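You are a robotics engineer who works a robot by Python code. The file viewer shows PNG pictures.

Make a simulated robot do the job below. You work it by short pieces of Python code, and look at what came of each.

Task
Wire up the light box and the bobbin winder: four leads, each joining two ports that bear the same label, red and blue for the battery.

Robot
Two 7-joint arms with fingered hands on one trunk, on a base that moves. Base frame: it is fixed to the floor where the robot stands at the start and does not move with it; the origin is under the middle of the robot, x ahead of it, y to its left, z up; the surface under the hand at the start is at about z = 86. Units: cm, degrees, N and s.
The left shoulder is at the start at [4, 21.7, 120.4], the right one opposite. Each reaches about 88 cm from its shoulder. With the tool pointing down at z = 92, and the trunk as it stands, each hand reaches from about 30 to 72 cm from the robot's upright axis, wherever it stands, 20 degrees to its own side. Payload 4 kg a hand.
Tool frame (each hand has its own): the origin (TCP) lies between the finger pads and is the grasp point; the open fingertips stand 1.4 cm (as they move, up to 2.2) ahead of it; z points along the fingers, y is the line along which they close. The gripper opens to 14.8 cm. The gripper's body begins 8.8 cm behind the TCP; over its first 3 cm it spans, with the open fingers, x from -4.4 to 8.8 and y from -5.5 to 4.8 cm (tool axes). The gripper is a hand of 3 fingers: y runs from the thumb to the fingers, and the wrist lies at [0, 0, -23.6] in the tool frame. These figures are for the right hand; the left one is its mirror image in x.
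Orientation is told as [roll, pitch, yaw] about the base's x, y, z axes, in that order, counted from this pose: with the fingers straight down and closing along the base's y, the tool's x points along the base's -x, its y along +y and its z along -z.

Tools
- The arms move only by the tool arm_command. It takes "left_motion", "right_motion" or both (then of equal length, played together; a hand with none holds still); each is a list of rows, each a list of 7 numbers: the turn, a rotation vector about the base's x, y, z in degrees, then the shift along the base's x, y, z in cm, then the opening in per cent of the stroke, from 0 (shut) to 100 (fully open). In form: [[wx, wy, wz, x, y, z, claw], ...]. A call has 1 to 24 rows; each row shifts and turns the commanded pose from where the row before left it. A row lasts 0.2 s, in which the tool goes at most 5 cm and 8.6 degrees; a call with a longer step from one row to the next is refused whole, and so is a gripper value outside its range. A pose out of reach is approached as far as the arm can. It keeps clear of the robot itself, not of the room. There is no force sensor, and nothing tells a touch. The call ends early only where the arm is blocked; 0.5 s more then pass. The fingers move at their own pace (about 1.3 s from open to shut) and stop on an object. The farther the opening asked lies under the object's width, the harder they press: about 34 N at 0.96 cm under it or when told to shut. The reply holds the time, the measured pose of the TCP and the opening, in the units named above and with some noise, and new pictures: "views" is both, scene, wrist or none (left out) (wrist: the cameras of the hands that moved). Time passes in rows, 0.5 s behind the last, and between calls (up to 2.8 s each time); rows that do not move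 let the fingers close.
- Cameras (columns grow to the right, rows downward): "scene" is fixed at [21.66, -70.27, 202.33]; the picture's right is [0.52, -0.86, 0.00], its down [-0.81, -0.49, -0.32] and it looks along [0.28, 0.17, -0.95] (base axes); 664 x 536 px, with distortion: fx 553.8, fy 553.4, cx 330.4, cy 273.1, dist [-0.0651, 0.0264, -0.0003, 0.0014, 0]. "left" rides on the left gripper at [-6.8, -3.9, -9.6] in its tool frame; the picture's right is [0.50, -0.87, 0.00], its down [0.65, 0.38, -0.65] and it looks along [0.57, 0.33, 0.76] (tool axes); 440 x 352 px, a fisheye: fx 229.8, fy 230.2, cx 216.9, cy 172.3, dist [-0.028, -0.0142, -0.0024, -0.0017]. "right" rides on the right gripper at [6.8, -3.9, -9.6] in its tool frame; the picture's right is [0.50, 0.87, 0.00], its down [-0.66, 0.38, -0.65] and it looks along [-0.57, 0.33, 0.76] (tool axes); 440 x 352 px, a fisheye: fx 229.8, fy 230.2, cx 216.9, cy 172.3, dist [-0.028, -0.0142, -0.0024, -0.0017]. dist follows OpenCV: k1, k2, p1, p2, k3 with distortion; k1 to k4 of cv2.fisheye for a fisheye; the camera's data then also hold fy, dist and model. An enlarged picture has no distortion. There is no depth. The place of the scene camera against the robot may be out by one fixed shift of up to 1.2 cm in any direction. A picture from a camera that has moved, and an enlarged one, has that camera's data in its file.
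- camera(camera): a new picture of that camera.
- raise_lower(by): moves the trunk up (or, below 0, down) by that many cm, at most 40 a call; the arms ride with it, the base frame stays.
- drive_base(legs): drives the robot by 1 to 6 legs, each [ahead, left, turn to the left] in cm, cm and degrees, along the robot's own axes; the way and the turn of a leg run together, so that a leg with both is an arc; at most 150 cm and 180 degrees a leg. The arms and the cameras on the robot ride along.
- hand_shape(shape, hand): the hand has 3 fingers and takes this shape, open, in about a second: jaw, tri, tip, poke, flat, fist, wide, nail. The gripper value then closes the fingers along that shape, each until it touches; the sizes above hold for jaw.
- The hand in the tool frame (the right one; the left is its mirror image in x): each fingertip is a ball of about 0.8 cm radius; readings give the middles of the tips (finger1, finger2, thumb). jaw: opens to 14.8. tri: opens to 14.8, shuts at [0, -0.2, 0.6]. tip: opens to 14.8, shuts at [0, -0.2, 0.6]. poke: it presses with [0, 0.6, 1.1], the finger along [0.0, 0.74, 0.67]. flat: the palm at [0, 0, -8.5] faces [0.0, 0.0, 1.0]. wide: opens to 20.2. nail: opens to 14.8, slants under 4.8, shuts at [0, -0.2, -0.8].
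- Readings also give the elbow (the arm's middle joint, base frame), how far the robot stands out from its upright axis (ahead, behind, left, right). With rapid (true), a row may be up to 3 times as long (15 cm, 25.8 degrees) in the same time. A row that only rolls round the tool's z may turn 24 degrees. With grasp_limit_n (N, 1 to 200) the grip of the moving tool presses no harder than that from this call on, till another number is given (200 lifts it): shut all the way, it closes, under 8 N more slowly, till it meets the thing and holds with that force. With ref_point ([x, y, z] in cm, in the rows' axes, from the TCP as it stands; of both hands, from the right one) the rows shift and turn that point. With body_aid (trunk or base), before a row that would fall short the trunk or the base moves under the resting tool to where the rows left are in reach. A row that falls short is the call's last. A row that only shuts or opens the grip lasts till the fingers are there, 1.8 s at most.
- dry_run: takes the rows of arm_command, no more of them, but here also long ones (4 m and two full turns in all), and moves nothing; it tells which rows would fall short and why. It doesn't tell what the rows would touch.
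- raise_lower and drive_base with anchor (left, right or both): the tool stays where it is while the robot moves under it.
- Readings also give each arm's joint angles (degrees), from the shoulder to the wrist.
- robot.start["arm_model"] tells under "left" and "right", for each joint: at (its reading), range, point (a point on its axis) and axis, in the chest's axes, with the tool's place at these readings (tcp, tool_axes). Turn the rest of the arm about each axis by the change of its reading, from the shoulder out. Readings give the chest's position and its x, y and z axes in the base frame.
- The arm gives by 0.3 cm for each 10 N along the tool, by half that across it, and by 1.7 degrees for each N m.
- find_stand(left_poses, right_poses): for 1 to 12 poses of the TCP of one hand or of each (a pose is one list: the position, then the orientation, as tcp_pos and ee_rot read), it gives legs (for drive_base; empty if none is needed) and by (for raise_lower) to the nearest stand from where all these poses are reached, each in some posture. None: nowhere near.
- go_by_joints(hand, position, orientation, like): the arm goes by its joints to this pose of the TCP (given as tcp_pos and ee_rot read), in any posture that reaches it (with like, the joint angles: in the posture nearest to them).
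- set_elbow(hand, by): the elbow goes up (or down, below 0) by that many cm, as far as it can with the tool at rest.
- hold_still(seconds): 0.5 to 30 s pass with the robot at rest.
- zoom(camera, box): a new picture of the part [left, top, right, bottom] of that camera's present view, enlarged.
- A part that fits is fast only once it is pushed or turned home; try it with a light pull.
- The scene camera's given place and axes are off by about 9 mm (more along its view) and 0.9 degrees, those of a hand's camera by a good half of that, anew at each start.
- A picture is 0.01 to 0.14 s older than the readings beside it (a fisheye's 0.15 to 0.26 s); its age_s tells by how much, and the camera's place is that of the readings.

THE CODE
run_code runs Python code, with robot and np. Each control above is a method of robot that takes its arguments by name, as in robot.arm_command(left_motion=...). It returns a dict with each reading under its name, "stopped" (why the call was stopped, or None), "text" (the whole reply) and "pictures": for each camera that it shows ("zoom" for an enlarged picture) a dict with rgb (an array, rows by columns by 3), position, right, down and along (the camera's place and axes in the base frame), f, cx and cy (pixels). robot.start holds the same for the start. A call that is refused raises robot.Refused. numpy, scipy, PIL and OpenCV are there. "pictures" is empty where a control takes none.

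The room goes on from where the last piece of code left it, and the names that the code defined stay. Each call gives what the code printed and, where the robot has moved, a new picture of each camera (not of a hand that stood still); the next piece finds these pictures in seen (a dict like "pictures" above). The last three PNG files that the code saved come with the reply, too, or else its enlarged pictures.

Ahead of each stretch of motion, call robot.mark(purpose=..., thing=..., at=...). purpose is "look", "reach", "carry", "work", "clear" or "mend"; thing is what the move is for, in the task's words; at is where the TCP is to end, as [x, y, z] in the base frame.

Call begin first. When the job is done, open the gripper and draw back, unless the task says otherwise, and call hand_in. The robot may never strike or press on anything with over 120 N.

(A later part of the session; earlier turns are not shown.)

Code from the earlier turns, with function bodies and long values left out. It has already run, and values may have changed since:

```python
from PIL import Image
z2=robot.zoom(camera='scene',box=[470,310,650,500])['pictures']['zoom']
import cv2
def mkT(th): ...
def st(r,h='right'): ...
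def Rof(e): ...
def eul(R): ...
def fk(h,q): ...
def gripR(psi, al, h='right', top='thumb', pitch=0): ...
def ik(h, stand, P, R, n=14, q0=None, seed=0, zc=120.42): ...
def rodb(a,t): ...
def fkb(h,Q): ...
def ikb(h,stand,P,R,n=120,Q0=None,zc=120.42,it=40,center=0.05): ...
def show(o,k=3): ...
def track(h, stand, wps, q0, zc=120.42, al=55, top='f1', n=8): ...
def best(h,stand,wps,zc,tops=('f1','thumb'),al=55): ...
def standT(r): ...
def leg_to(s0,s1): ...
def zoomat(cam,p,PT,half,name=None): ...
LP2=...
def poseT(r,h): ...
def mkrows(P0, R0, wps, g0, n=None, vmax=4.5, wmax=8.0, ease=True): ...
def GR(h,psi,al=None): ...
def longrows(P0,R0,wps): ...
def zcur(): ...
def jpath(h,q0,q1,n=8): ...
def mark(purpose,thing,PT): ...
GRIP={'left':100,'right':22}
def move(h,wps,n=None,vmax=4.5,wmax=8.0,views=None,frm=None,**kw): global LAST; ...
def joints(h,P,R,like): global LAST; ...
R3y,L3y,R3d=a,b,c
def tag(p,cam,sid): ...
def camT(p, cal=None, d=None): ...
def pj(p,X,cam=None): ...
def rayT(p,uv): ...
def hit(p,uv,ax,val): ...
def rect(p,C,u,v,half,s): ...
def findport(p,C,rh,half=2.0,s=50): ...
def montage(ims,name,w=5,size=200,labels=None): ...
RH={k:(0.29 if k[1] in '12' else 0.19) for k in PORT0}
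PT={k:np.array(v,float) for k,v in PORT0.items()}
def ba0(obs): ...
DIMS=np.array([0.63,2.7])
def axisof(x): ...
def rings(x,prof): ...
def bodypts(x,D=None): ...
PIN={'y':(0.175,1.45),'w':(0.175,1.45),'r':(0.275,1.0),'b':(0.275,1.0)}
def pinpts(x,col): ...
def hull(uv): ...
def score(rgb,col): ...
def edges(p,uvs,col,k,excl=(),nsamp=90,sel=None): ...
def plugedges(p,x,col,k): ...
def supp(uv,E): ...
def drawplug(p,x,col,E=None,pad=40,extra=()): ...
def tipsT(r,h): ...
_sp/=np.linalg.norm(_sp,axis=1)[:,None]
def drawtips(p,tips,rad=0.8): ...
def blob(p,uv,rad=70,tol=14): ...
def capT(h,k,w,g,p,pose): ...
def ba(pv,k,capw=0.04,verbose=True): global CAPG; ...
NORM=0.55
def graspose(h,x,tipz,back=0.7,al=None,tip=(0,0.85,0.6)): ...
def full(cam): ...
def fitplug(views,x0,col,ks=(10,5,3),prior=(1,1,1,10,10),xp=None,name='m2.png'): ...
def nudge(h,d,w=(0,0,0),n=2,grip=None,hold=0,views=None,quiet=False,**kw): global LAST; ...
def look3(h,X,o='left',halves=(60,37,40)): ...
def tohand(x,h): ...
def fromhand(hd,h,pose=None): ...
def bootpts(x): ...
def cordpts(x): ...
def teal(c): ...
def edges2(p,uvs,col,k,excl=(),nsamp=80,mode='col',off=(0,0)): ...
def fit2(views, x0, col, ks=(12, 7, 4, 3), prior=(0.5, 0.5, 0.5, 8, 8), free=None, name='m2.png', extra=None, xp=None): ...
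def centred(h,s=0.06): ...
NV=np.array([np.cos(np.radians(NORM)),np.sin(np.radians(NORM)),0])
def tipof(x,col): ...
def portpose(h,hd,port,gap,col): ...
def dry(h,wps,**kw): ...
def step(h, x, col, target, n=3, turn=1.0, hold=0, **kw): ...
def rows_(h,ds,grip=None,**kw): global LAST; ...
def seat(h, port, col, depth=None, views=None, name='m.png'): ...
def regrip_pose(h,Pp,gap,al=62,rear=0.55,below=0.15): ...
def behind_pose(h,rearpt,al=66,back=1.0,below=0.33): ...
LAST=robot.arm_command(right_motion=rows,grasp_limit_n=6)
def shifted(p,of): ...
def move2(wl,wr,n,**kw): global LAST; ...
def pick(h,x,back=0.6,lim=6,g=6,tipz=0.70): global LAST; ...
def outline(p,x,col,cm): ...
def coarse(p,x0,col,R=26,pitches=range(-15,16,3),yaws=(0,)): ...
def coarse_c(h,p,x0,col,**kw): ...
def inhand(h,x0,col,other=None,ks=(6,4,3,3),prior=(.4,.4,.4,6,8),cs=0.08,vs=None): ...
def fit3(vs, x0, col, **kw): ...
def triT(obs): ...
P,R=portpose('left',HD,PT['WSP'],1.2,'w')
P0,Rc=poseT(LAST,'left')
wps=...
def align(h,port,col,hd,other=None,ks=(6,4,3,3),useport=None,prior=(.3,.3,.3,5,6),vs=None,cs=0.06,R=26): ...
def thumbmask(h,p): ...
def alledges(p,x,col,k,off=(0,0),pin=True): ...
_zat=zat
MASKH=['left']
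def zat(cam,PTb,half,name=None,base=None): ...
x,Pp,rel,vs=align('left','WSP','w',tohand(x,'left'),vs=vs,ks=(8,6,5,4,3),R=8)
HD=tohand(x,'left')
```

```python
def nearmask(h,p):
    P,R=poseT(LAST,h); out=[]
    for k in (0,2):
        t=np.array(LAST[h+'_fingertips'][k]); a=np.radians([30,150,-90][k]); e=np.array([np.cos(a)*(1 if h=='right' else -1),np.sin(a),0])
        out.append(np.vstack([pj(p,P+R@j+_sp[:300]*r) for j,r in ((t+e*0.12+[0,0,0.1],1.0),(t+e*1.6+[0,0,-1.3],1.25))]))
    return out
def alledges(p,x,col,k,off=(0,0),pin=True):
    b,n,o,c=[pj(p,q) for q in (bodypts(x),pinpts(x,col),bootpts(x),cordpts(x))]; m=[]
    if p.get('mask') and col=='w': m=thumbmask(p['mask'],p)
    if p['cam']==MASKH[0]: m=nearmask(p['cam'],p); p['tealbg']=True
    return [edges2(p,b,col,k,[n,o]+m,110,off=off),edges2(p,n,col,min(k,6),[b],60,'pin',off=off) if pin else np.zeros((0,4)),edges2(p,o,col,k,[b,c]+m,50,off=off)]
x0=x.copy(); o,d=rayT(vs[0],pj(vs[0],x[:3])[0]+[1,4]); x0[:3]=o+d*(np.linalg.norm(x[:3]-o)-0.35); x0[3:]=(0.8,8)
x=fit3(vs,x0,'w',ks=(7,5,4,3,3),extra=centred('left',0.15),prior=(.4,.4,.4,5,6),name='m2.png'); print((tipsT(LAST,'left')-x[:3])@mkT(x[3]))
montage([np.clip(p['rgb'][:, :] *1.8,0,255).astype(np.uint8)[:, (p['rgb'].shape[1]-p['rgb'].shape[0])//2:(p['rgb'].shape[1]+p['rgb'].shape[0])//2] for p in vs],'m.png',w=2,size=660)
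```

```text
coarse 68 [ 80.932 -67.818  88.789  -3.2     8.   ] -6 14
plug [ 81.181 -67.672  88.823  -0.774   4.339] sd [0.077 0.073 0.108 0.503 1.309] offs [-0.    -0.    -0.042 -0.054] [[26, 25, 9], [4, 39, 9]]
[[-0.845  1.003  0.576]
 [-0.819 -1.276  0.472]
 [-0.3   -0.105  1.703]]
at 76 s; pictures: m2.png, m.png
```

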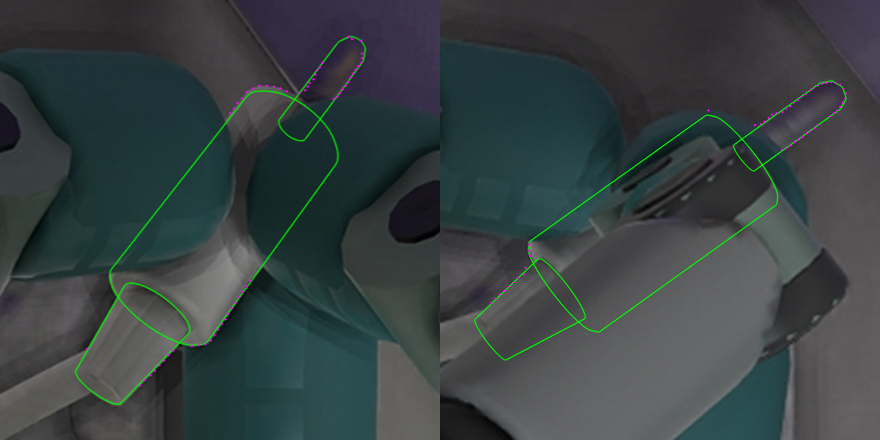

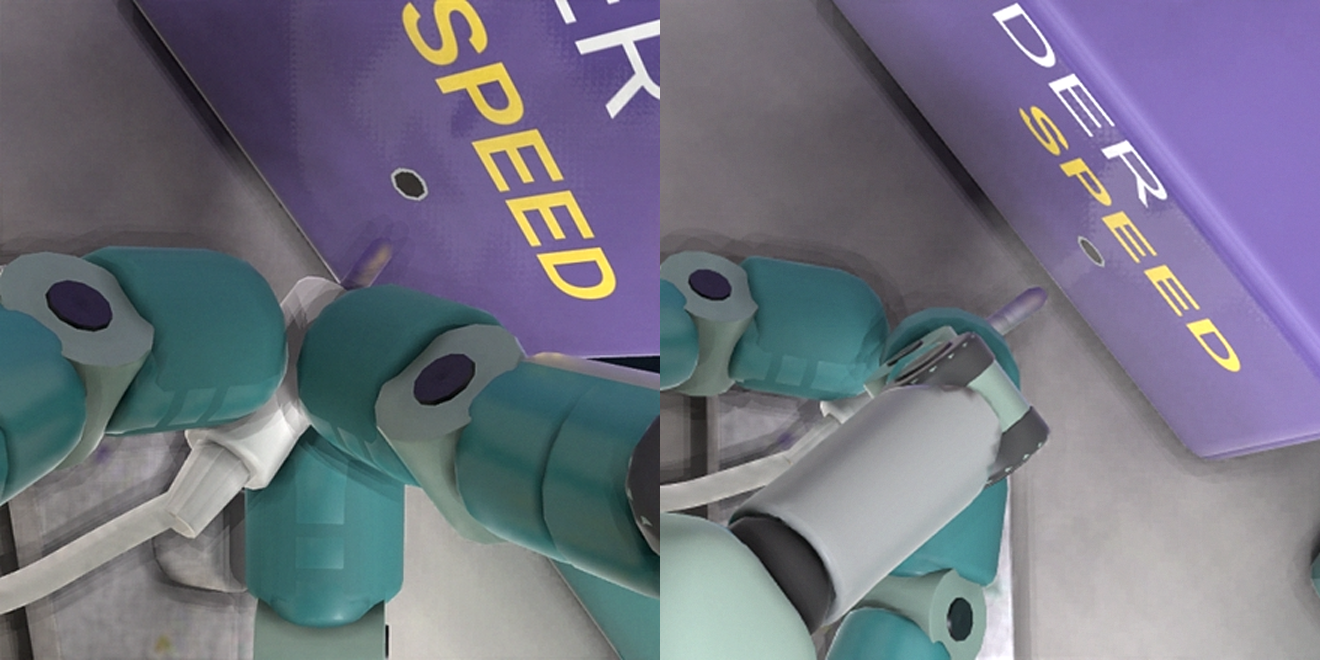

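```python
def align(h,port,col,hd,other=None,ks=(7,5,4,3,3),useport=None,prior=(.4,.4,.4,5,6),vs=None,cs=0.12,R=26):
    MASKH[0]=h; x0=fromhand(hd,h); C=(x0[:3]+tipof(x0,col))/2
    if vs is None:
        w=zat(h,x0[:3]+axisof(x0)*1.0,62); s=zat('scene',C+NV*0.3,26); vs=[w,s]+([zat(other,C,36)] if other else [])
    for p in vs: p['tealbg']=port[0]=='C'
    if R:
        y,d=coarse(vs[0],x0,col,R=R,pitches=range(-12,13,3)); f=centred(h,1.0); e0=f(y)[0]-f(x0)[0]; z=y.copy(); z[:3]+=d; y[:3]-=d*e0/(f(z)[0]-f(y)[0]); x0=y
    x=fit3(vs,x0,col,ks=ks,extra=centred(h,cs),prior=prior,name=None); offs=fit2.offs
    A=np.zeros((3,3));b=np.zeros(3);ims=[];pim=[]
    for i,(p,of) in enumerate(zip(vs,offs)):
        uv,Pp,sc,im=findport(p,PT[port],RH[port],half=1.1,s=70); pim.append(im)
        q=shifted(p,of); o,d=rayT(q,uv); M=np.eye(3)-np.outer(d,d)
        ok=sc>0.42 if useport is None else useport[i]
        if ok: A+=M/0.02**2;b+=M@o/0.02**2
        print('  view',p['cam'],'port',Pp,'score %.2f'%sc,'used' if ok else 'NOT used')
        E=np.vstack(alledges(q,x,col,3)); q['rgb']=np.clip(q['rgb']*1.5,0,255).astype(np.uint8); ims.append(drawplug(q,x,col,E,pad=110))
    Pp=np.linalg.solve(A+np.eye(3)/0.4**2,b+PT[port]/0.4**2); tip=tipof(x,col); rel=mkT(NORM).T@(Pp-tip)
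    print('port',Pp,'tip',tip,'port-tip (ahead,left,up)',rel,'yaw err %.1f pitch %.1f'%(x[3]-NORM,x[4])); print('inhand',tohand(x,h),'tips-plug',((tipsT(LAST,h)-x[:3])@mkT(x[3])).round(2).tolist())
    montage(ims,'m.png',w=len(ims),size=600 if len(ims)<3 else 480); montage(pim,'m2.png',w=len(pim),size=160)
    return x,Pp,rel,vs
x,Pp,rel,vs=align('left','WSP','w',tohand(x,'left'),vs=vs,ks=(4,3,3),R=0); HD=tohand(x,'left')
mark('work','white lead',poseT(LAST,'left')[0]+NV*2.4)
step('left',x,'w',Pp-NV*0.35,n=3)
x,Pp,rel,vs=align('left','WSP','w',HD,R=12)
```

```text
coarse 69 [ 80.887 -67.926  88.768   1.226   4.339] -4 20
plug [ 81.216 -67.672  88.823   1.163   7.169] sd [0.083 0.072 0.103 0.817 1.634] offs [-0.    -0.    -0.042  0.085] [[25, 23, 9], [11, 16, 9]]
  view left port [ 84.554 -67.337  89.246] score 0.65 used
  view scene port [ 84.554 -67.693  89.184] score 0.55 used
port [ 84.988 -67.51   88.885] tip [ 83.892 -67.618  89.16 ] port-tip (ahead,left,up) [ 1.097  0.097 -0.275] yaw err 0.6 pitch 7.2
inhand (array([-0.184,  0.407,  1.499]), array([-0.035, -0.638,  0.769])) tips-plug [[-0.85, 1.03, 0.58], [-0.9, -1.25, 0.47], [-0.34, -0.09, 1.7]]
t 77.4 stopped None left tcp [47.15, -94.23, 90.1] T [ 80.931 -67.472  90.1  ] rot [-50.1, -0.1, 65.1] w 1.44
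   tips [[-1.19, 0.4, 0.45], [1.09, 0.46, 0.52], [-0.09, -0.85, 0.3]] q [87.5, 4.8, -116.3, 103.9, 76.4, -115.1, -14.4] elbow [ 72.528 -43.742 117.65 ]
   asked [0.874 0.144 0.184] went [0.763 0.377 0.13 ] turn [-0.164  7.404 -0.467]
coarse 125 [ 81.826 -67.469  88.928   0.698  -0.237] 8 6
coarse 67 [ 81.494 -67.487  89.117  -1.302  -0.237] -4 14
plug [ 81.761 -67.381  89.094   1.226   1.362] sd [0.06  0.066 0.101 0.975 1.497] offs [ 0.    -0.    -0.041 -0.055] [[25, 21, 15], [5, 17, 0]]
  view left port [ 84.554 -67.434  89.339] score 0.68 used
  view scene port [ 84.554 -67.726  89.163] score 0.60 used
port [ 84.835 -67.66   88.979] tip [ 84.457 -67.323  89.159] port-tip (ahead,left,up) [ 0.375 -0.34  -0.18 ] yaw err 0.7 pitch 1.4
inhand (array([-0.108,  0.241,  1.28 ]), array([-0.044, -0.659,  0.751])) tips-plug [[-0.69, 1.11, 0.41], [-0.78, -1.17, 0.32], [-0.05, -0.02, 1.47]]
at 78 s; pictures: scene, left, m.png, m2.png
```

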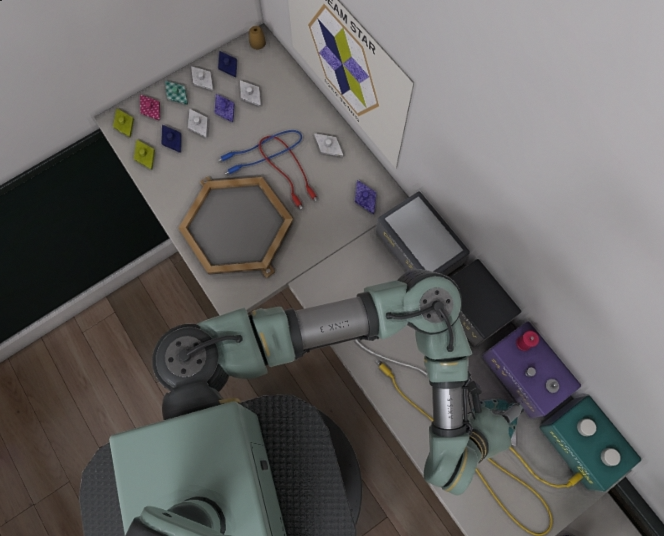

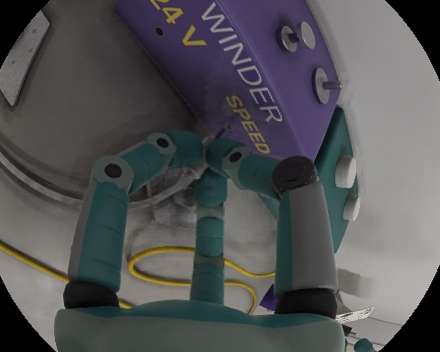

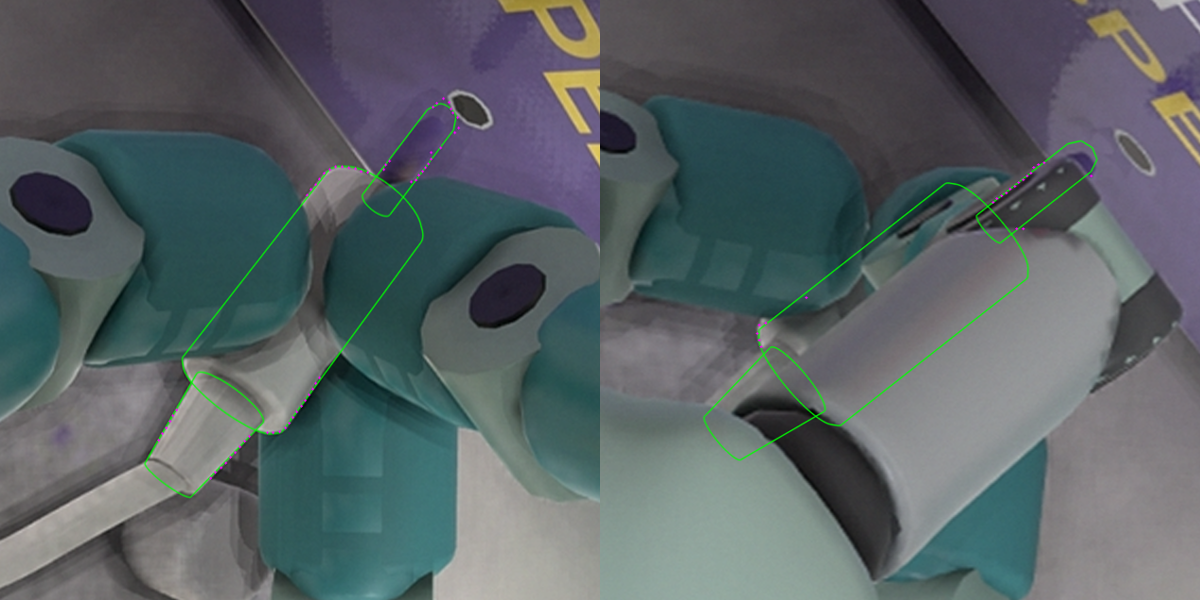

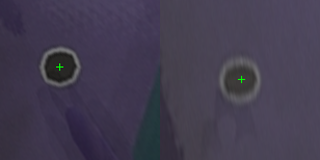

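```python
def tipview(vs,x,col,offs=None,half=1.0,name='m.png',gain=1.8):
    ims=[]
    for i,p in enumerate(vs):
        q=shifted(p,offs[i]) if offs is not None else p
        tip=tipof(x,col); u=pj(q,tip)[0]; sc=q['f']/((tip-camT(q)[0])@camT(q)[1][2]); n=int(2*half*sc); S=600/n
        im=cv2.getRectSubPix(np.clip(q['rgb']*gain,0,255).astype(np.uint8),(n,n),(float(u[0]),float(u[1]))); im=cv2.resize(im,(600,600),interpolation=cv2.INTER_CUBIC)
        H=(hull(pj(q,pinpts(x,col)))-u)*S+299.5
        for k in range(0,len(H)): cv2.circle(im,tuple(np.round(H[k]).astype(int).tolist()),1,(0,255,0),-1)
        ims.append(im); print('px/cm',sc*S,'scale',S)
    Image.fromarray(np.hstack(ims)).save(name)
s2=zat('scene',tipof(x,'w'),22); w2=zat('left',tipof(x,'w'),36)
of=[np.zeros(2),fit2.offs[1]*s2['f']/vs[1]['f']]
tipview([w2,s2],x,'w',of,half=1.2)
```

```text
px/cm 250.66803267198702 scale 2.8708133971291865
px/cm 250.20070266822745 scale 4.137931034482759
at 78 s; pictures: m.png
```

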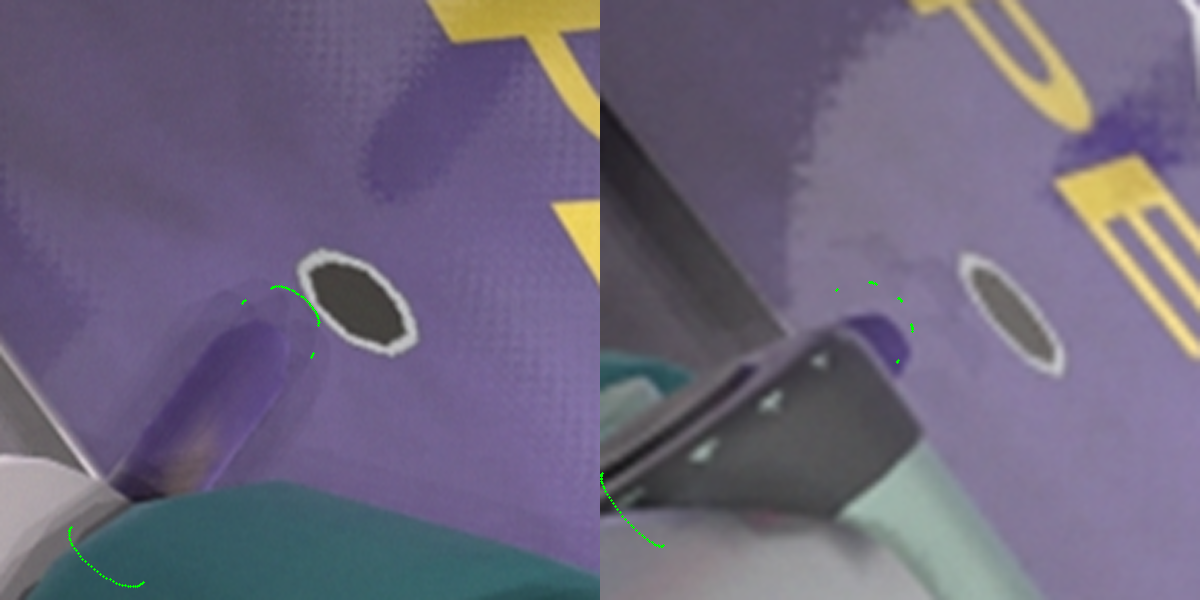

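```python
def unview(p,of,x,col,uv,half=1.2):
    q=shifted(p,of); tip=tipof(x,col); u=pj(q,tip)[0]; sc=q['f']/((tip-camT(q)[0])@camT(q)[1][2]); n=int(2*half*sc); S=600/n
    return (np.array(uv,float)-299.5)/S+u
def relfrom(ps,balls,ports,X,col):
    # balls: pixel of the pin's ball centre; ports: pixel of the port; X: rough place of the ball
    A=[];b=[]
    for p,u,v in zip(ps,balls,ports):
        J=np.array([(pj(p,X+e*0.1)[0]-pj(p,X-e*0.1)[0])/0.2 for e in np.eye(3)]).T; s=np.linalg.norm(J)/1.414
        A.append(J/s);b.append((np.array(v)-u)/s)
    A=np.vstack(A);b=np.concatenate(b); d=np.linalg.lstsq(A,b,rcond=None)[0]
    rel=mkT(NORM).T@d-[PIN[col][0],0,0]; print('port-tip',rel,'resid',A@d-b); return rel
bw=unview(w2,of[0],x,'w',(250,362)); bs=unview(s2,of[1],x,'w',(268,356))
pw_=unview(w2,of[0],x,'w',(357,302)); ps_=unview(s2,of[1],x,'w',(412,314))
rel=relfrom([w2,s2],[bw,bs],[pw_,ps_],tipof(x,'w'),'w')
q=dict(vs[0]); q['rgb']=np.clip(q['rgb']*1.8,0,255).astype(np.uint8)
montage([drawplug(q,x,'w',None,pad=30)],'m.png',w=1,size=900)
```

```text
port-tip [ 0.385 -0.2    0.049] resid [ 0.001 -0.003 -0.001  0.003]
at 78 s; pictures: m.png
```

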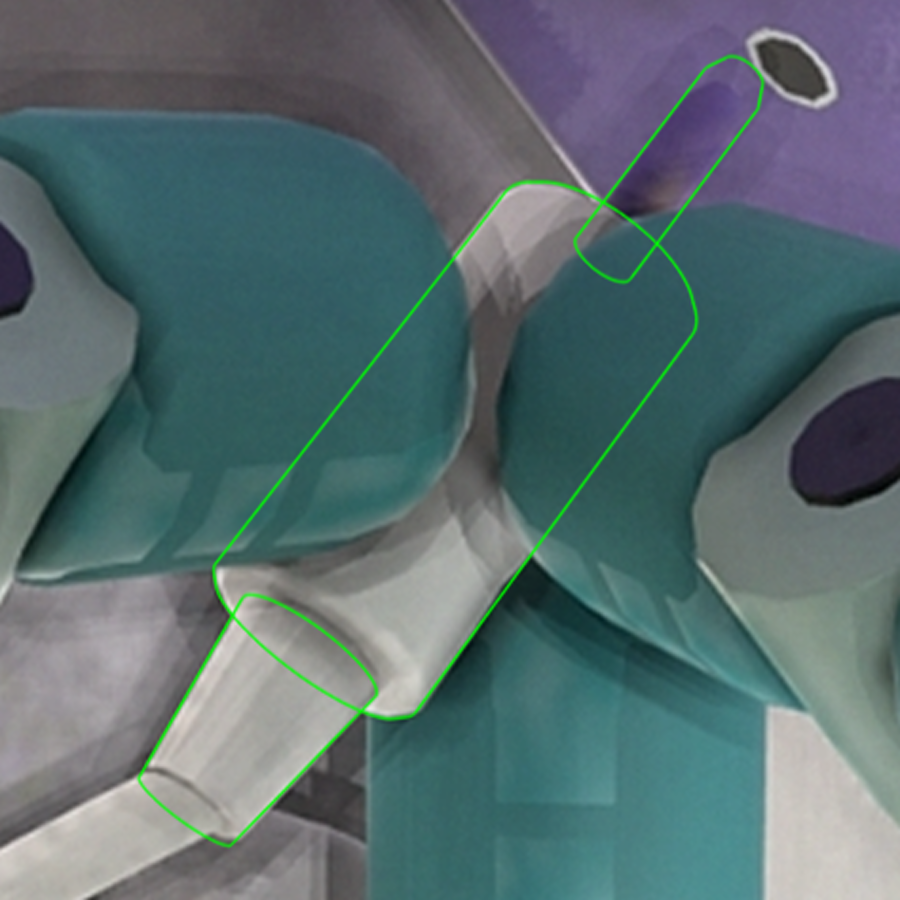

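```python
HD=tohand(x,'left')
rows_('left',[(0.05,-0.2,0.04),(0.15,0,0)])
def tiplook(h,hd,col,half=1.2):
    global TL
    x=fromhand(hd,h); w=zat(h,tipof(x,col),36); s=zat('scene',tipof(x,col),22); TL=(w,s,x,col)
    tipview([w,s],x,col,half=half); return x
def tiprel(bw,pw_,bs,ps_):
    w,s,x,col=TL; z=np.zeros(2)
    return relfrom([w,s],[unview(w,z,x,col,bw),unview(s,z,x,col,bs)],[unview(w,z,x,col,pw_),unview(s,z,x,col,ps_)],tipof(x,col),col)
x=tiplook('left',HD,'w')
```

```text
t 78.4 stopped None left tcp [47.2, -94.51, 90.05] T [ 81.089 -67.709  90.05 ] rot [-50.3, -0.3, 65.2] w 1.44
   tips [[-1.19, 0.4, 0.45], [1.09, 0.46, 0.52], [-0.09, -0.85, 0.3]] q [87.5, 4.6, -116.2, 103.3, 76.2, -115.0, -14.8] elbow [ 72.215 -43.9   117.57 ]
   asked [ 0.2  -0.2   0.04] went [ 0.156 -0.238 -0.05 ] turn [ 0.196 -0.204  0.099]
px/cm 250.0163626156226 scale 2.8846153846153846
px/cm 250.1956077058222 scale 4.137931034482759
at 78 s; pictures: scene, m.png
```

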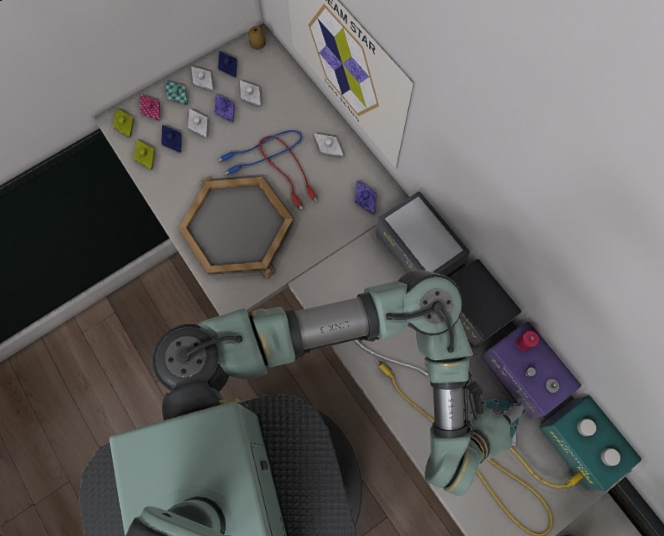

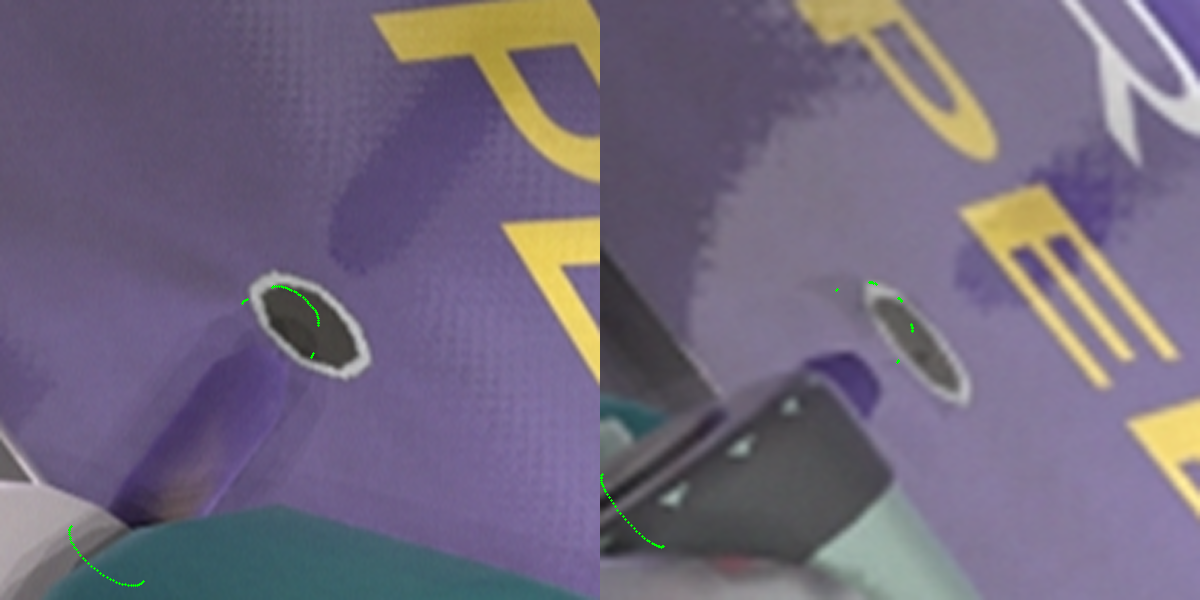

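```python
rows_('left',[(0.15,-0.03,0.05),(0.3,0,0),(0.4,0,0),(0.4,0,0)])
x=fromhand(HD,'left'); w=zat('left',x[:3]+NV*0.8,50); s=zat('scene',x[:3],24)
montage([np.clip(w['rgb']*1.8,0,255).astype(np.uint8),np.clip(s['rgb'][:,64:600]*1.8,0,255).astype(np.uint8)],'m.png',w=2,size=600)
x=fit2([w],x,'w',ks=(12,8,5,3,3),extra=centred('left',0.08),prior=(.3,.3,.3,1,4),name='m2.png'); print((tipsT(LAST,'left')-x[:3])@mkT(x[3]))
```

```text
t 79.6 stopped None left tcp [48.38, -95.16, 90.32] T [ 82.431 -67.832  90.32 ] rot [-50.2, -0.3, 65.2] w 1.44
   tips [[-1.13, 0.38, 0.35], [0.97, 0.39, 0.42], [-0.09, -0.85, 0.3]] q [87.3, 5.3, -115.6, 101.1, 74.5, -112.4, -18.4] elbow [ 72.527 -43.59  117.75 ]
   asked [ 1.25 -0.03  0.05] went [ 1.34  -0.136  0.27 ] turn [0.002 0.1   0.001]
plug [ 83.321 -67.709  89.339   1.461   1.168] sd [0.068 0.064 0.097 0.712 1.202] offs [-0. -0.] [[9, 13, 8]]
[[-0.814  1.03   0.471]
 [-0.865 -1.07   0.408]
 [-0.115 -0.049  1.443]]
at 80 s; pictures: scene, left, m.png, m2.png
```

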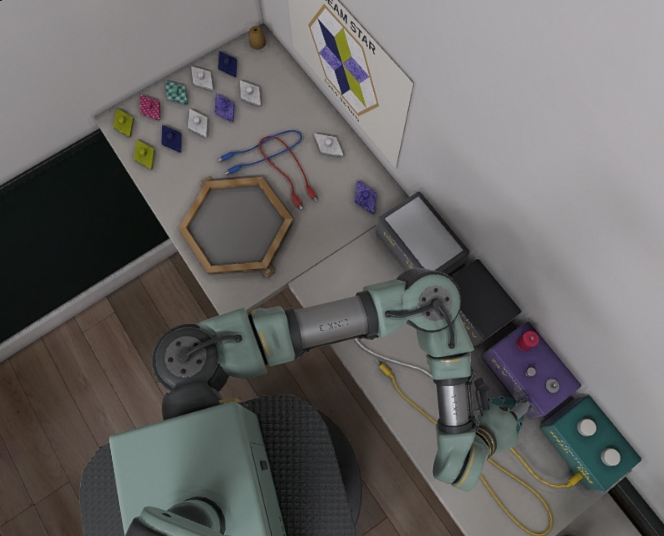

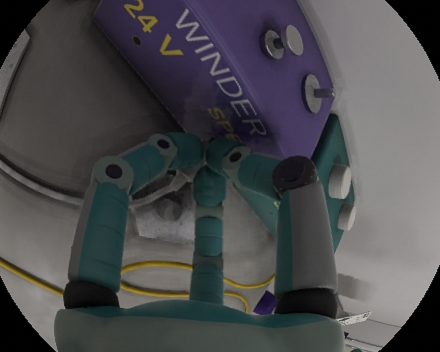

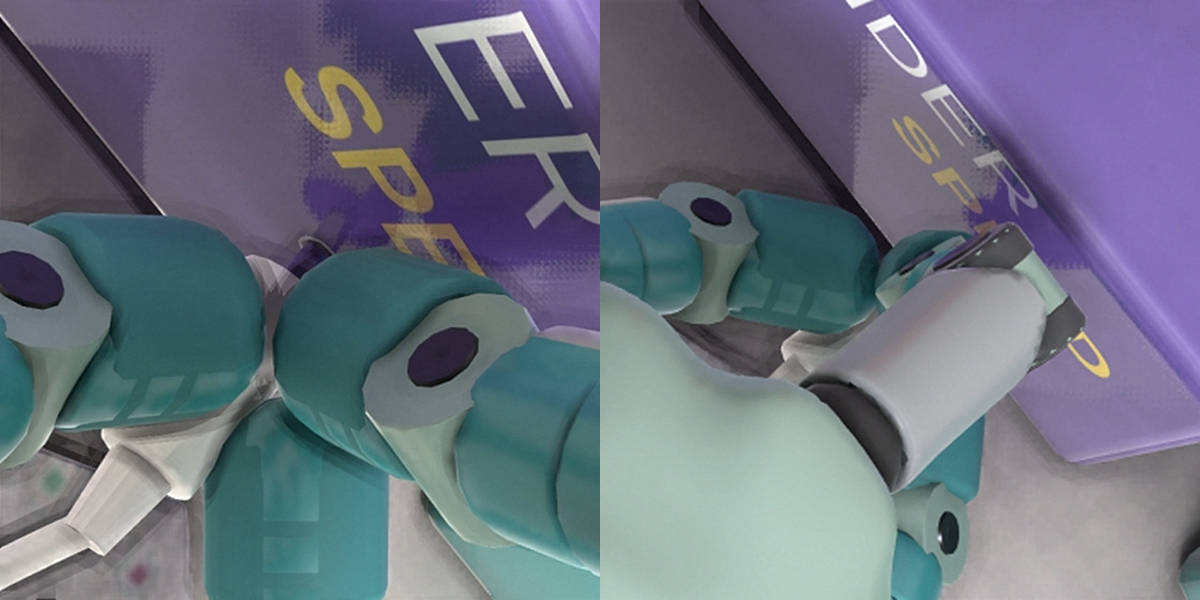

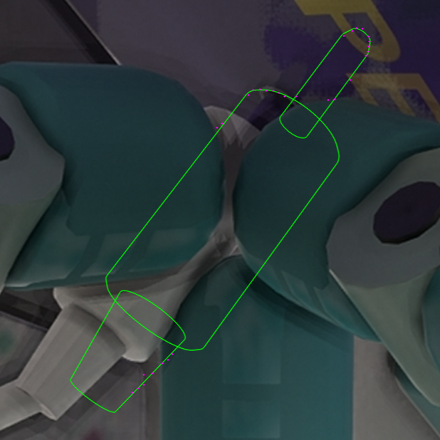

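```python
def inport(h,col,x0,w=None,R=70,cs=0.1,name='m2.png',half=55):
    MASKH[0]=h; w=w or zat(h,x0[:3],half); x0=np.array(x0,float); x0[3]=NORM; x0[4]=1
    y=coarse_c(h,w,x0,col,R=R,pitches=(-3,0,3,6))
    y=fit2([w],y,col,ks=(7,5,3,3),extra=centred(h,cs),prior=(.3,.3,.3,1,3),name=name); print('tips-plug',((tipsT(LAST,h)-y[:3])@mkT(NORM)).round(2).tolist()); return y
x0=fromhand(HD,'left'); x0[:3]+=[-0.4,0,-0.4]
x=inport('left','w',x0,w=w,R=30)
Pf=hit(w,np.array([312,250])*440/600,1,x[1]); print('port',Pf,'gap',(Pf-x[:3])@NV-1.3)
```

```text
coarse 99 [ 82.978 -67.601  88.883   0.55    4.   ] -2 -12
plug [ 83.024 -67.676  88.745   0.842   3.054] sd [0.049 0.058 0.089 0.862 1.535] offs [ 0. -0.] [[21, 19, 10]]
tips-plug [[-0.53, 0.98, 1.07], [-0.55, -1.12, 1.0], [0.18, -0.09, 2.04]]
port [ 84.981 -67.676  88.732] gap 0.6570542784172693
at 80 s; pictures: m2.png
```

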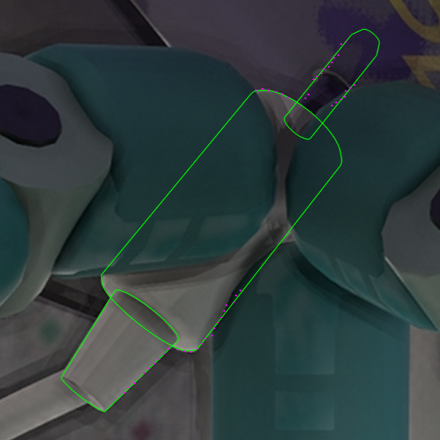

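```python
def tobehind(h,x,al=62,back=1.05,below=0.0,g=12,n=4):
    global LAST
    rear=x[:3]-axisof(x)*DIMS[1]/2; rear[2]=(rear[2]+x[2])/2
    P,R=behind_pose(h,rear,al,back,below); P0,Rc=poseT(LAST,h); GRIP[h]=g
    rows=[[0,0,0,0,0,0,g]]+mkrows(P0,Rc,[(P0*0.35+P*0.65+[0,0,(P0[2]-P[2])*0.35],GR(h,NORM,al-4),g),(P,R,g)],g,n=n)
    t=robot.dry_run(**{h+'_motion':rows})['text']
    if not t.startswith('every'): print(t); return
    LAST=robot.arm_command(**{h+'_motion':rows},grasp_limit_n=9); st(LAST,h); print('aim',P)
def both(h,col,x0,port,name='m2.png',R=24):
    MASKH[0]=h; vs=[zat(h,x0[:3]-NV*0.3,62),zat('scene',x0[:3]-NV*0.5,26)]
    for p in vs: p['tealbg']=port[0]=='C'
    y=coarse_c(h,vs[0],np.r_[x0[:3],NORM,2],col,R=R,pitches=(-3,0,3))
    y=fit2(vs[:1],y,col,ks=(7,5,3,3),prior=(.3,.3,.3,1,3),extra=centred(h,0.2),name=name); t=tipsT(LAST,h); print('tips-plug',((t-y[:3])@mkT(NORM)).round(2).tolist())
    seat(h,port,col,views=vs[::-1]); return y
mark('work','white lead',poseT(LAST,'left')[0]-NV*1.8)
tobehind('left',x)
x=both('left','w',x,'WSP')
```

```text
t 81.4 stopped None left tcp [46.68, -94.31, 89.54] T [ 80.533 -67.734  89.54 ] rot [-62.2, 0.4, 66.8] w 1.71
   tips [[-1.45, 0.78, 0.55], [1.47, 0.61, 0.46], [0.05, -1.7, 0.54]] q [84.5, -0.7, -122.9, 102.2, 76.1, -129.2, 2.2] elbow [ 71.102 -46.798 115.33 ]
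aim [ 80.431 -67.708  89.522]
coarse 160 [ 82.943 -67.763  88.732   0.55    2.   ] 0 6
plug [ 82.811 -67.686  88.87    0.421   3.744] sd [0.093 0.067 0.093 0.818 1.33 ] offs [ 0. -0.] [[51, 12, 12]]
tips-plug [[-2.15, 1.42, -0.29], [-2.16, -1.5, -0.07], [-1.01, -0.07, 1.92]]
at 81 s; pictures: scene, left, m2.png, m.png
```

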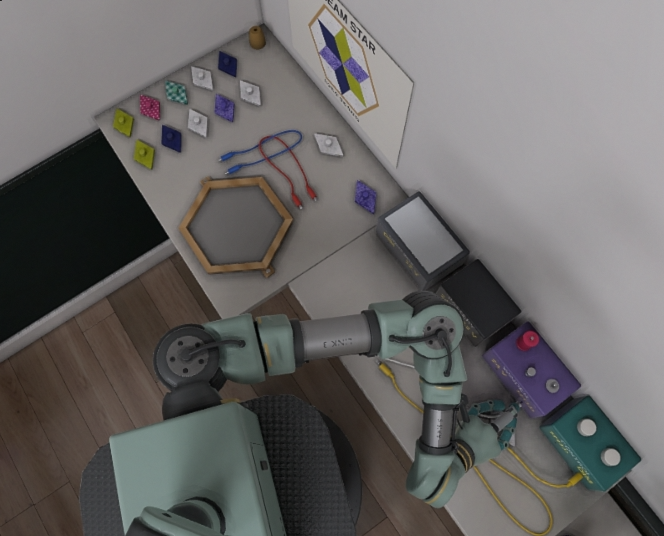

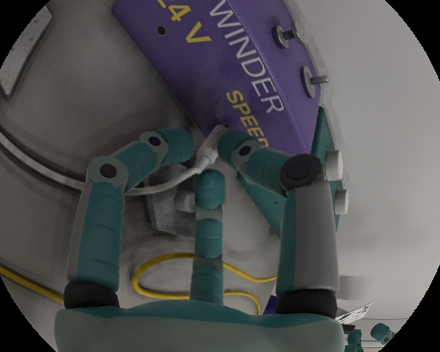

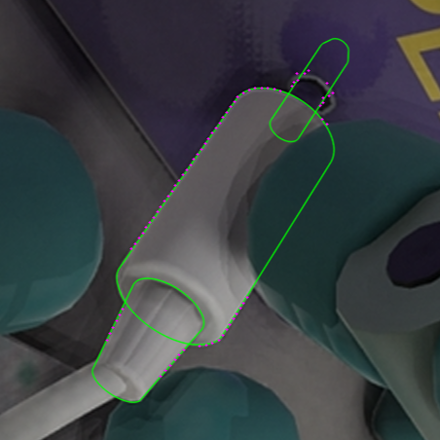

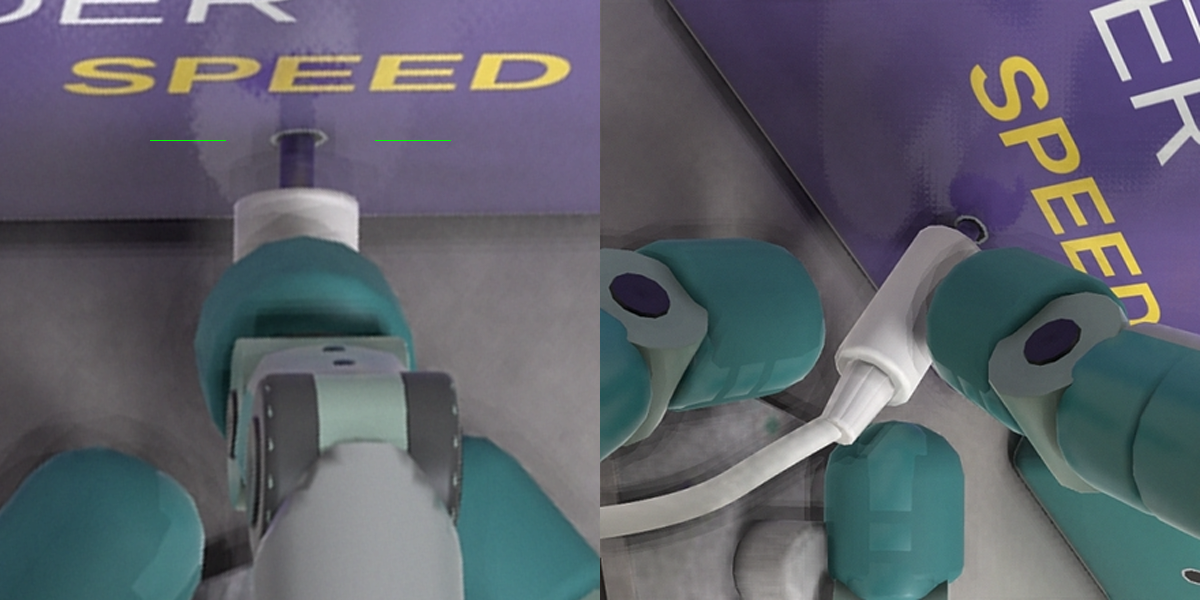

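```python
mark('work','white lead',poseT(LAST,'left')[0]+NV*1.0)
rows_('left',[(0,0.03,0.03,8),(0,0,0,5),(0.4,0,0,5),(0.45,0,0,5),(0.45,0,0,5),(0.4,0,0,5)],grasp_limit_n=9); print(LAST['chest position'])
vs=seat('left','WSP','w',depth=0.3)
```

```text
t 83.7 stopped None left tcp [47.45, -94.69, 89.53] T [ 81.39  -67.774  89.53 ] rot [-62.0, 0.3, 66.6] w 1.14
   tips [[-0.75, 0.48, 0.44], [1.1, 0.42, 0.37], [0.06, -0.47, 0.09]] q [84.6, 0.2, -122.4, 100.6, 73.3, -125.6, -1.8] elbow [ 71.34  -46.269 115.7  ]
   asked [1.7  0.03 0.03] went [ 0.857 -0.048 -0.01 ] turn [ 0.099  0.201 -0.201]
[4.08, -58.75, 120.49]
at 84 s; pictures: scene, left, m.png
```

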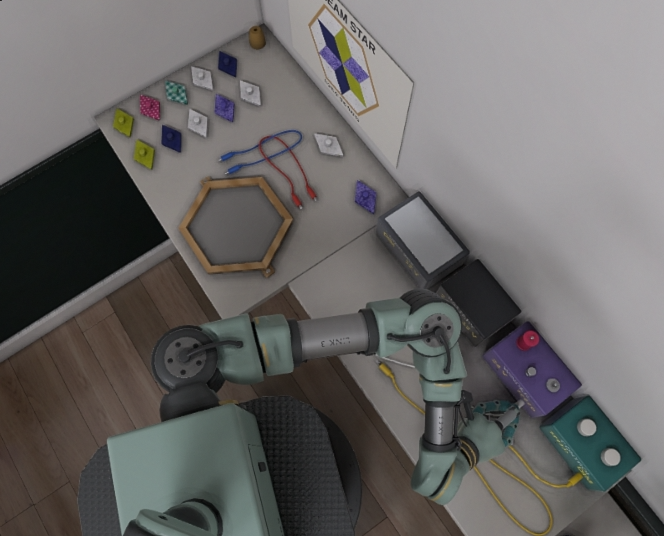

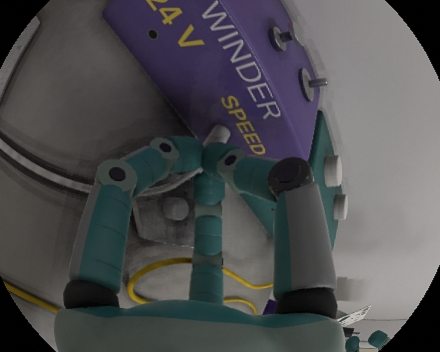

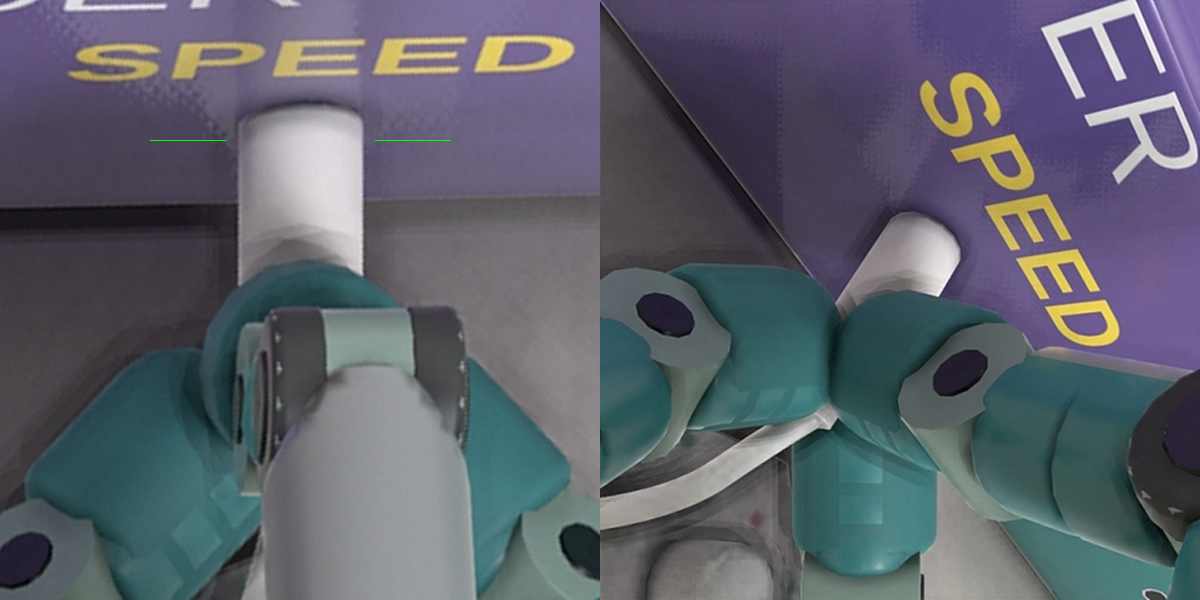

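```python
mark('work','white lead',poseT(LAST,'left')[0]-NV*0.5)
rows_('left',[(-0.5,0,0),(-0.5,0,0),(-0.25,0,0),(-0.15,0,0),(0,0,0.05,14)])
vs=seat('left','WSP','w',depth=0.0)
P0,Rc=poseT(LAST,'left')
wps=[(P0+[-1.0,0,2.2],Rc,16),((76,-67,97),GR('left',-25),17),((74,-61,100),GR('left',-68),17),((72,-47,103),GR('left',-98),17),((71,-10,107),GR('left',-97),17)]
dry('left',wps,vmax=4.8,wmax=8.4)
```

```text
t 85.5 stopped None left tcp [46.85, -94.32, 89.54] T [ 80.693 -67.675  89.54 ] rot [-62.1, 0.3, 66.9] w 2.11
   tips [[-1.53, 0.82, 0.69], [1.64, 1.06, 0.63], [0.0, -1.91, 0.58]] q [84.6, -0.4, -122.7, 102.0, 75.7, -128.8, 1.4] elbow [ 71.213 -47.001 115.21 ]
   asked [-1.4   0.    0.05] went [-0.697  0.106  0.01 ] turn [ 0.001 -0.1    0.301]
22 left hand would fall short: row 17, 18, 19, 20, 21, 22 (row 17: joint 5, 7 at its end (1 is at the shoulder); short by 1.4 cm and 0.0 degrees; another posture of the arm reaches the last pose; with body_aid the robot looks for a place from which the rows are in reach)
at 86 s; pictures: scene, left, m.png
```

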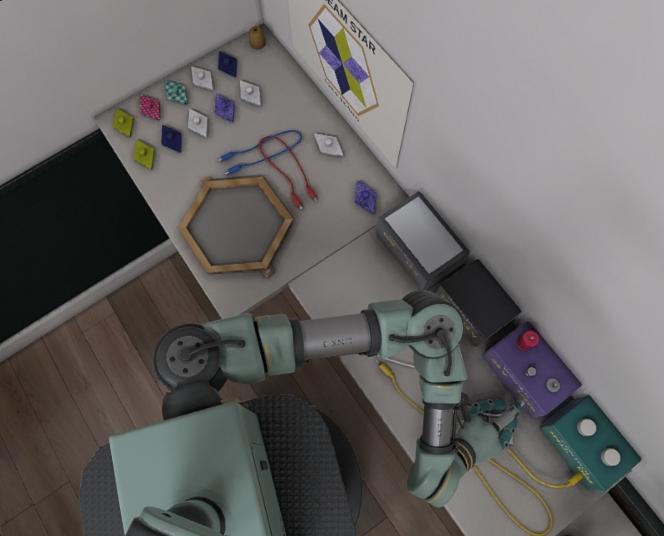

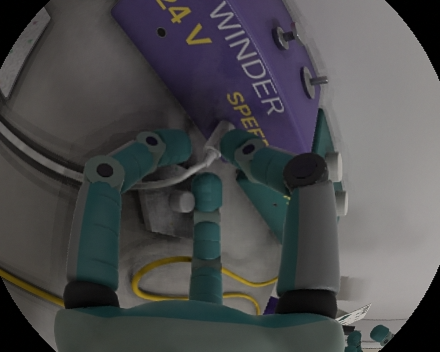

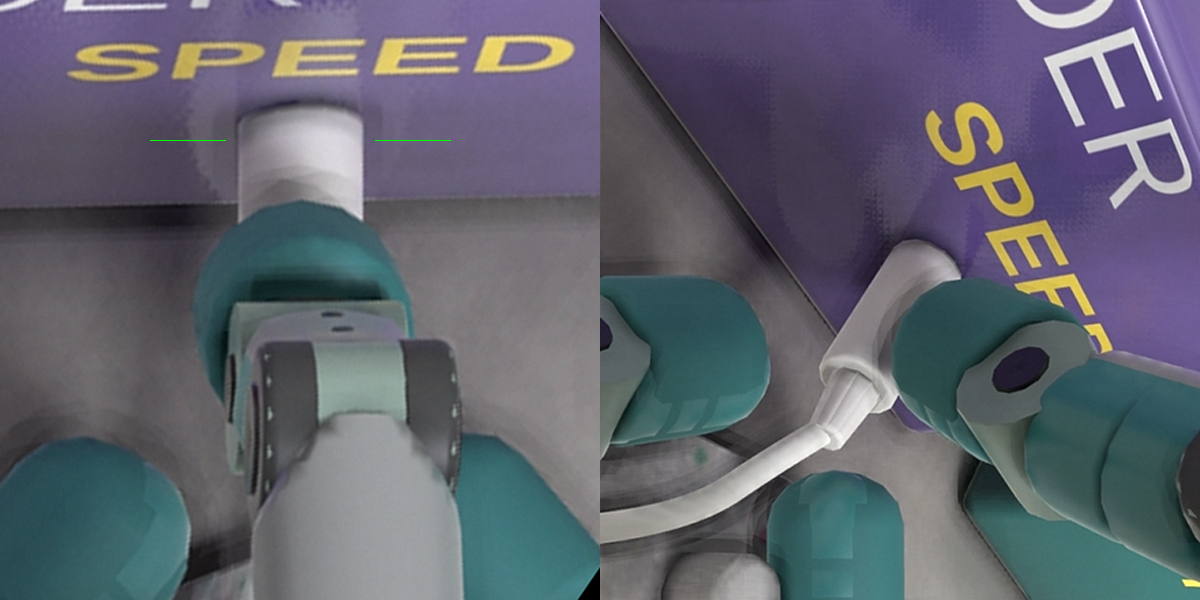

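```python
P0,Rc=poseT(LAST,'left'); up=(P0+[-1.0,0,2.2],Rc,16)
cand={
'a':[up,((76,-65,98),GR('left',-15),17),((76,-48,104),GR('left',-45),17),((72,-10,108),GR('left',-60),17)],
'b':[up,((76,-65,98),GR('left',-10),17),((80,-45,104),GR('left',-20),17),((76,-10,108),GR('left',-45),17)],
'c':[up,((76,-65,97),GR('left',-25),17),((75,-55,98),GR('left',-65),17),((73,-38,100),GR('left',-97),17),((71,-10,102),GR('left',-97),17)],
'd':[up,((76,-65,98),GR('left',-10),17),((80,-45,102),GR('left',-25),17),((76,-22,104),GR('left',-55),17),((72,-8,104),GR('left',-90),17)]}
for k,w_ in cand.items(): print(k,end=' '); dry('left',w_,vmax=4.8,wmax=8.4)
```

```text
a 16 left hand would fall short: row 6, 7, 8, 9, 10, 11, 12, 13, 14, 15, 16 (row 6: joint 4 at its end (1 is at the shoulder); short by 4.8 cm and 8.0 degrees; another posture of the arm reaches the last pose; with body_aid the robot looks for a place from which the rows are in reach)
b 15 left hand would fall short: row 6, 7, 8, 9, 10, 11, 12, 13, 14, 15 (row 6: joint 4 at its end (1 is at the shoulder); short by 2.3 cm and 1.0 degrees; another posture of the arm reaches the last pose; with body_aid the robot looks for a place from which the rows are in reach)
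c 20 left hand would fall short: row 16, 17, 18, 19, 20 (row 16: joint 5, 7 at its end (1 is at the shoulder); short by 4.7 cm and 1.0 degrees; another posture of the arm reaches the last pose; with body_aid the robot looks for a place from which the rows are in reach)
d 17 left hand would fall short: row 6, 7, 8, 9, 10, 11, 12, 13, 14, 15, 16, 17 (row 6: joint 4 at its end (1 is at the shoulder); short by 1.8 cm and 1.0 degrees; another posture of the arm reaches the last pose; with body_aid the robot looks for a place from which the rows are in reach)
at 86 s; pictures: scene
```

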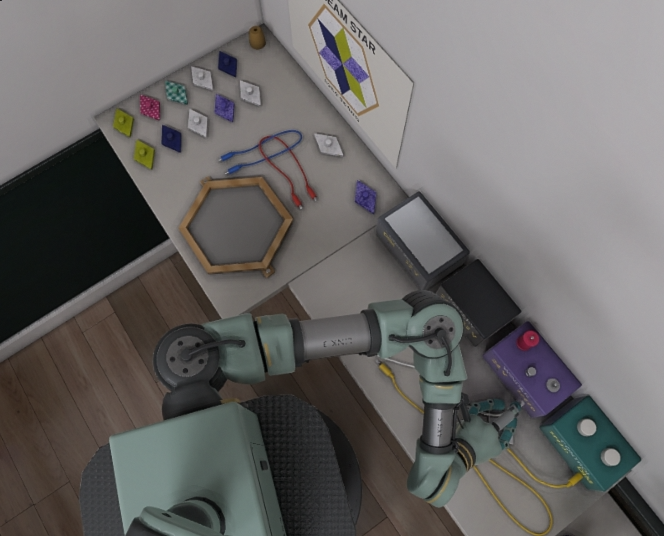

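```python
s=standT(LAST); Pl=(77,-66,99); Rl=GR('left',-12,55)
o1=ikb('left',s,Pl,Rl,zc=zcur(),center=0.0,Q0=LAST['left_joint angles']); print(show(o1))
Pk=(70,-14,108); Rk=GR('left',-97)
for q0 in ([70,85,-80,90,-60,70,-130],[60,80,-60,100,-100,90,-130]):
    o2=ikb('left',s,Pk,Rk,zc=zcur(),center=0.0,Q0=q0); print(show(o2)); jpath('left',o1[0][1],o2[0][1])
dry('left',[up,(Pl,Rl,17)])
```

```text
[(20, [97, 9, -114, 124, 81, -124, -10], [73, -41, 124])]
[(40, [72, 104, -76, 87, -67, 112, -132], [44, 3, 123])]
[ 77. -66.  99.] [ 58. -62. 113.] [ 73. -41. 124.]
[ 81. -67.  98.] [ 65. -59. 113.] [ 75. -34. 122.]
[ 86. -67. 101.] [ 72. -54. 114.] [ 74. -27. 120.]
[ 90. -64. 106.] [ 78. -46. 114.] [ 72. -19. 119.]
[ 92. -58. 110.] [ 82. -37. 114.] [ 69. -13. 118.]
[ 90. -49. 111.] [ 83. -26. 114.] [ 64.  -7. 118.]
[ 86. -38. 109.] [ 82. -15. 115.] [ 58.  -2. 119.]
[ 79. -26. 107.] [ 79.  -4. 118.] [ 51.   2. 120.]
[ 70. -14. 108.] [ 72.   5. 122.] [ 44.   3. 123.]
[(36, [52, 106, -64, 87, -59, 107, -136], [45, 3, 126])]
[ 77. -66.  99.] [ 58. -62. 113.] [ 73. -41. 124.]
[ 80. -67.  96.] [ 65. -59. 112.] [ 75. -34. 120.]
[ 85. -67.  98.] [ 72. -54. 112.] [ 74. -26. 117.]
[ 90. -63. 101.] [ 77. -46. 110.] [ 72. -19. 115.]
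[ 92. -56. 105.] [ 81. -36. 109.] [ 68. -12. 114.]
[ 91. -47. 106.] [ 82. -25. 109.] [ 63.  -6. 115.]
[ 86. -36. 106.] [ 81. -14. 111.] [ 57.  -1. 117.]
[ 79. -25. 105.] [ 77.  -3. 115.] [ 51.   2. 121.]
[ 70. -14. 108.] [ 72.   5. 122.] [ 45.   3. 126.]
4 every row is in reach
at 86 s; pictures: scene
```

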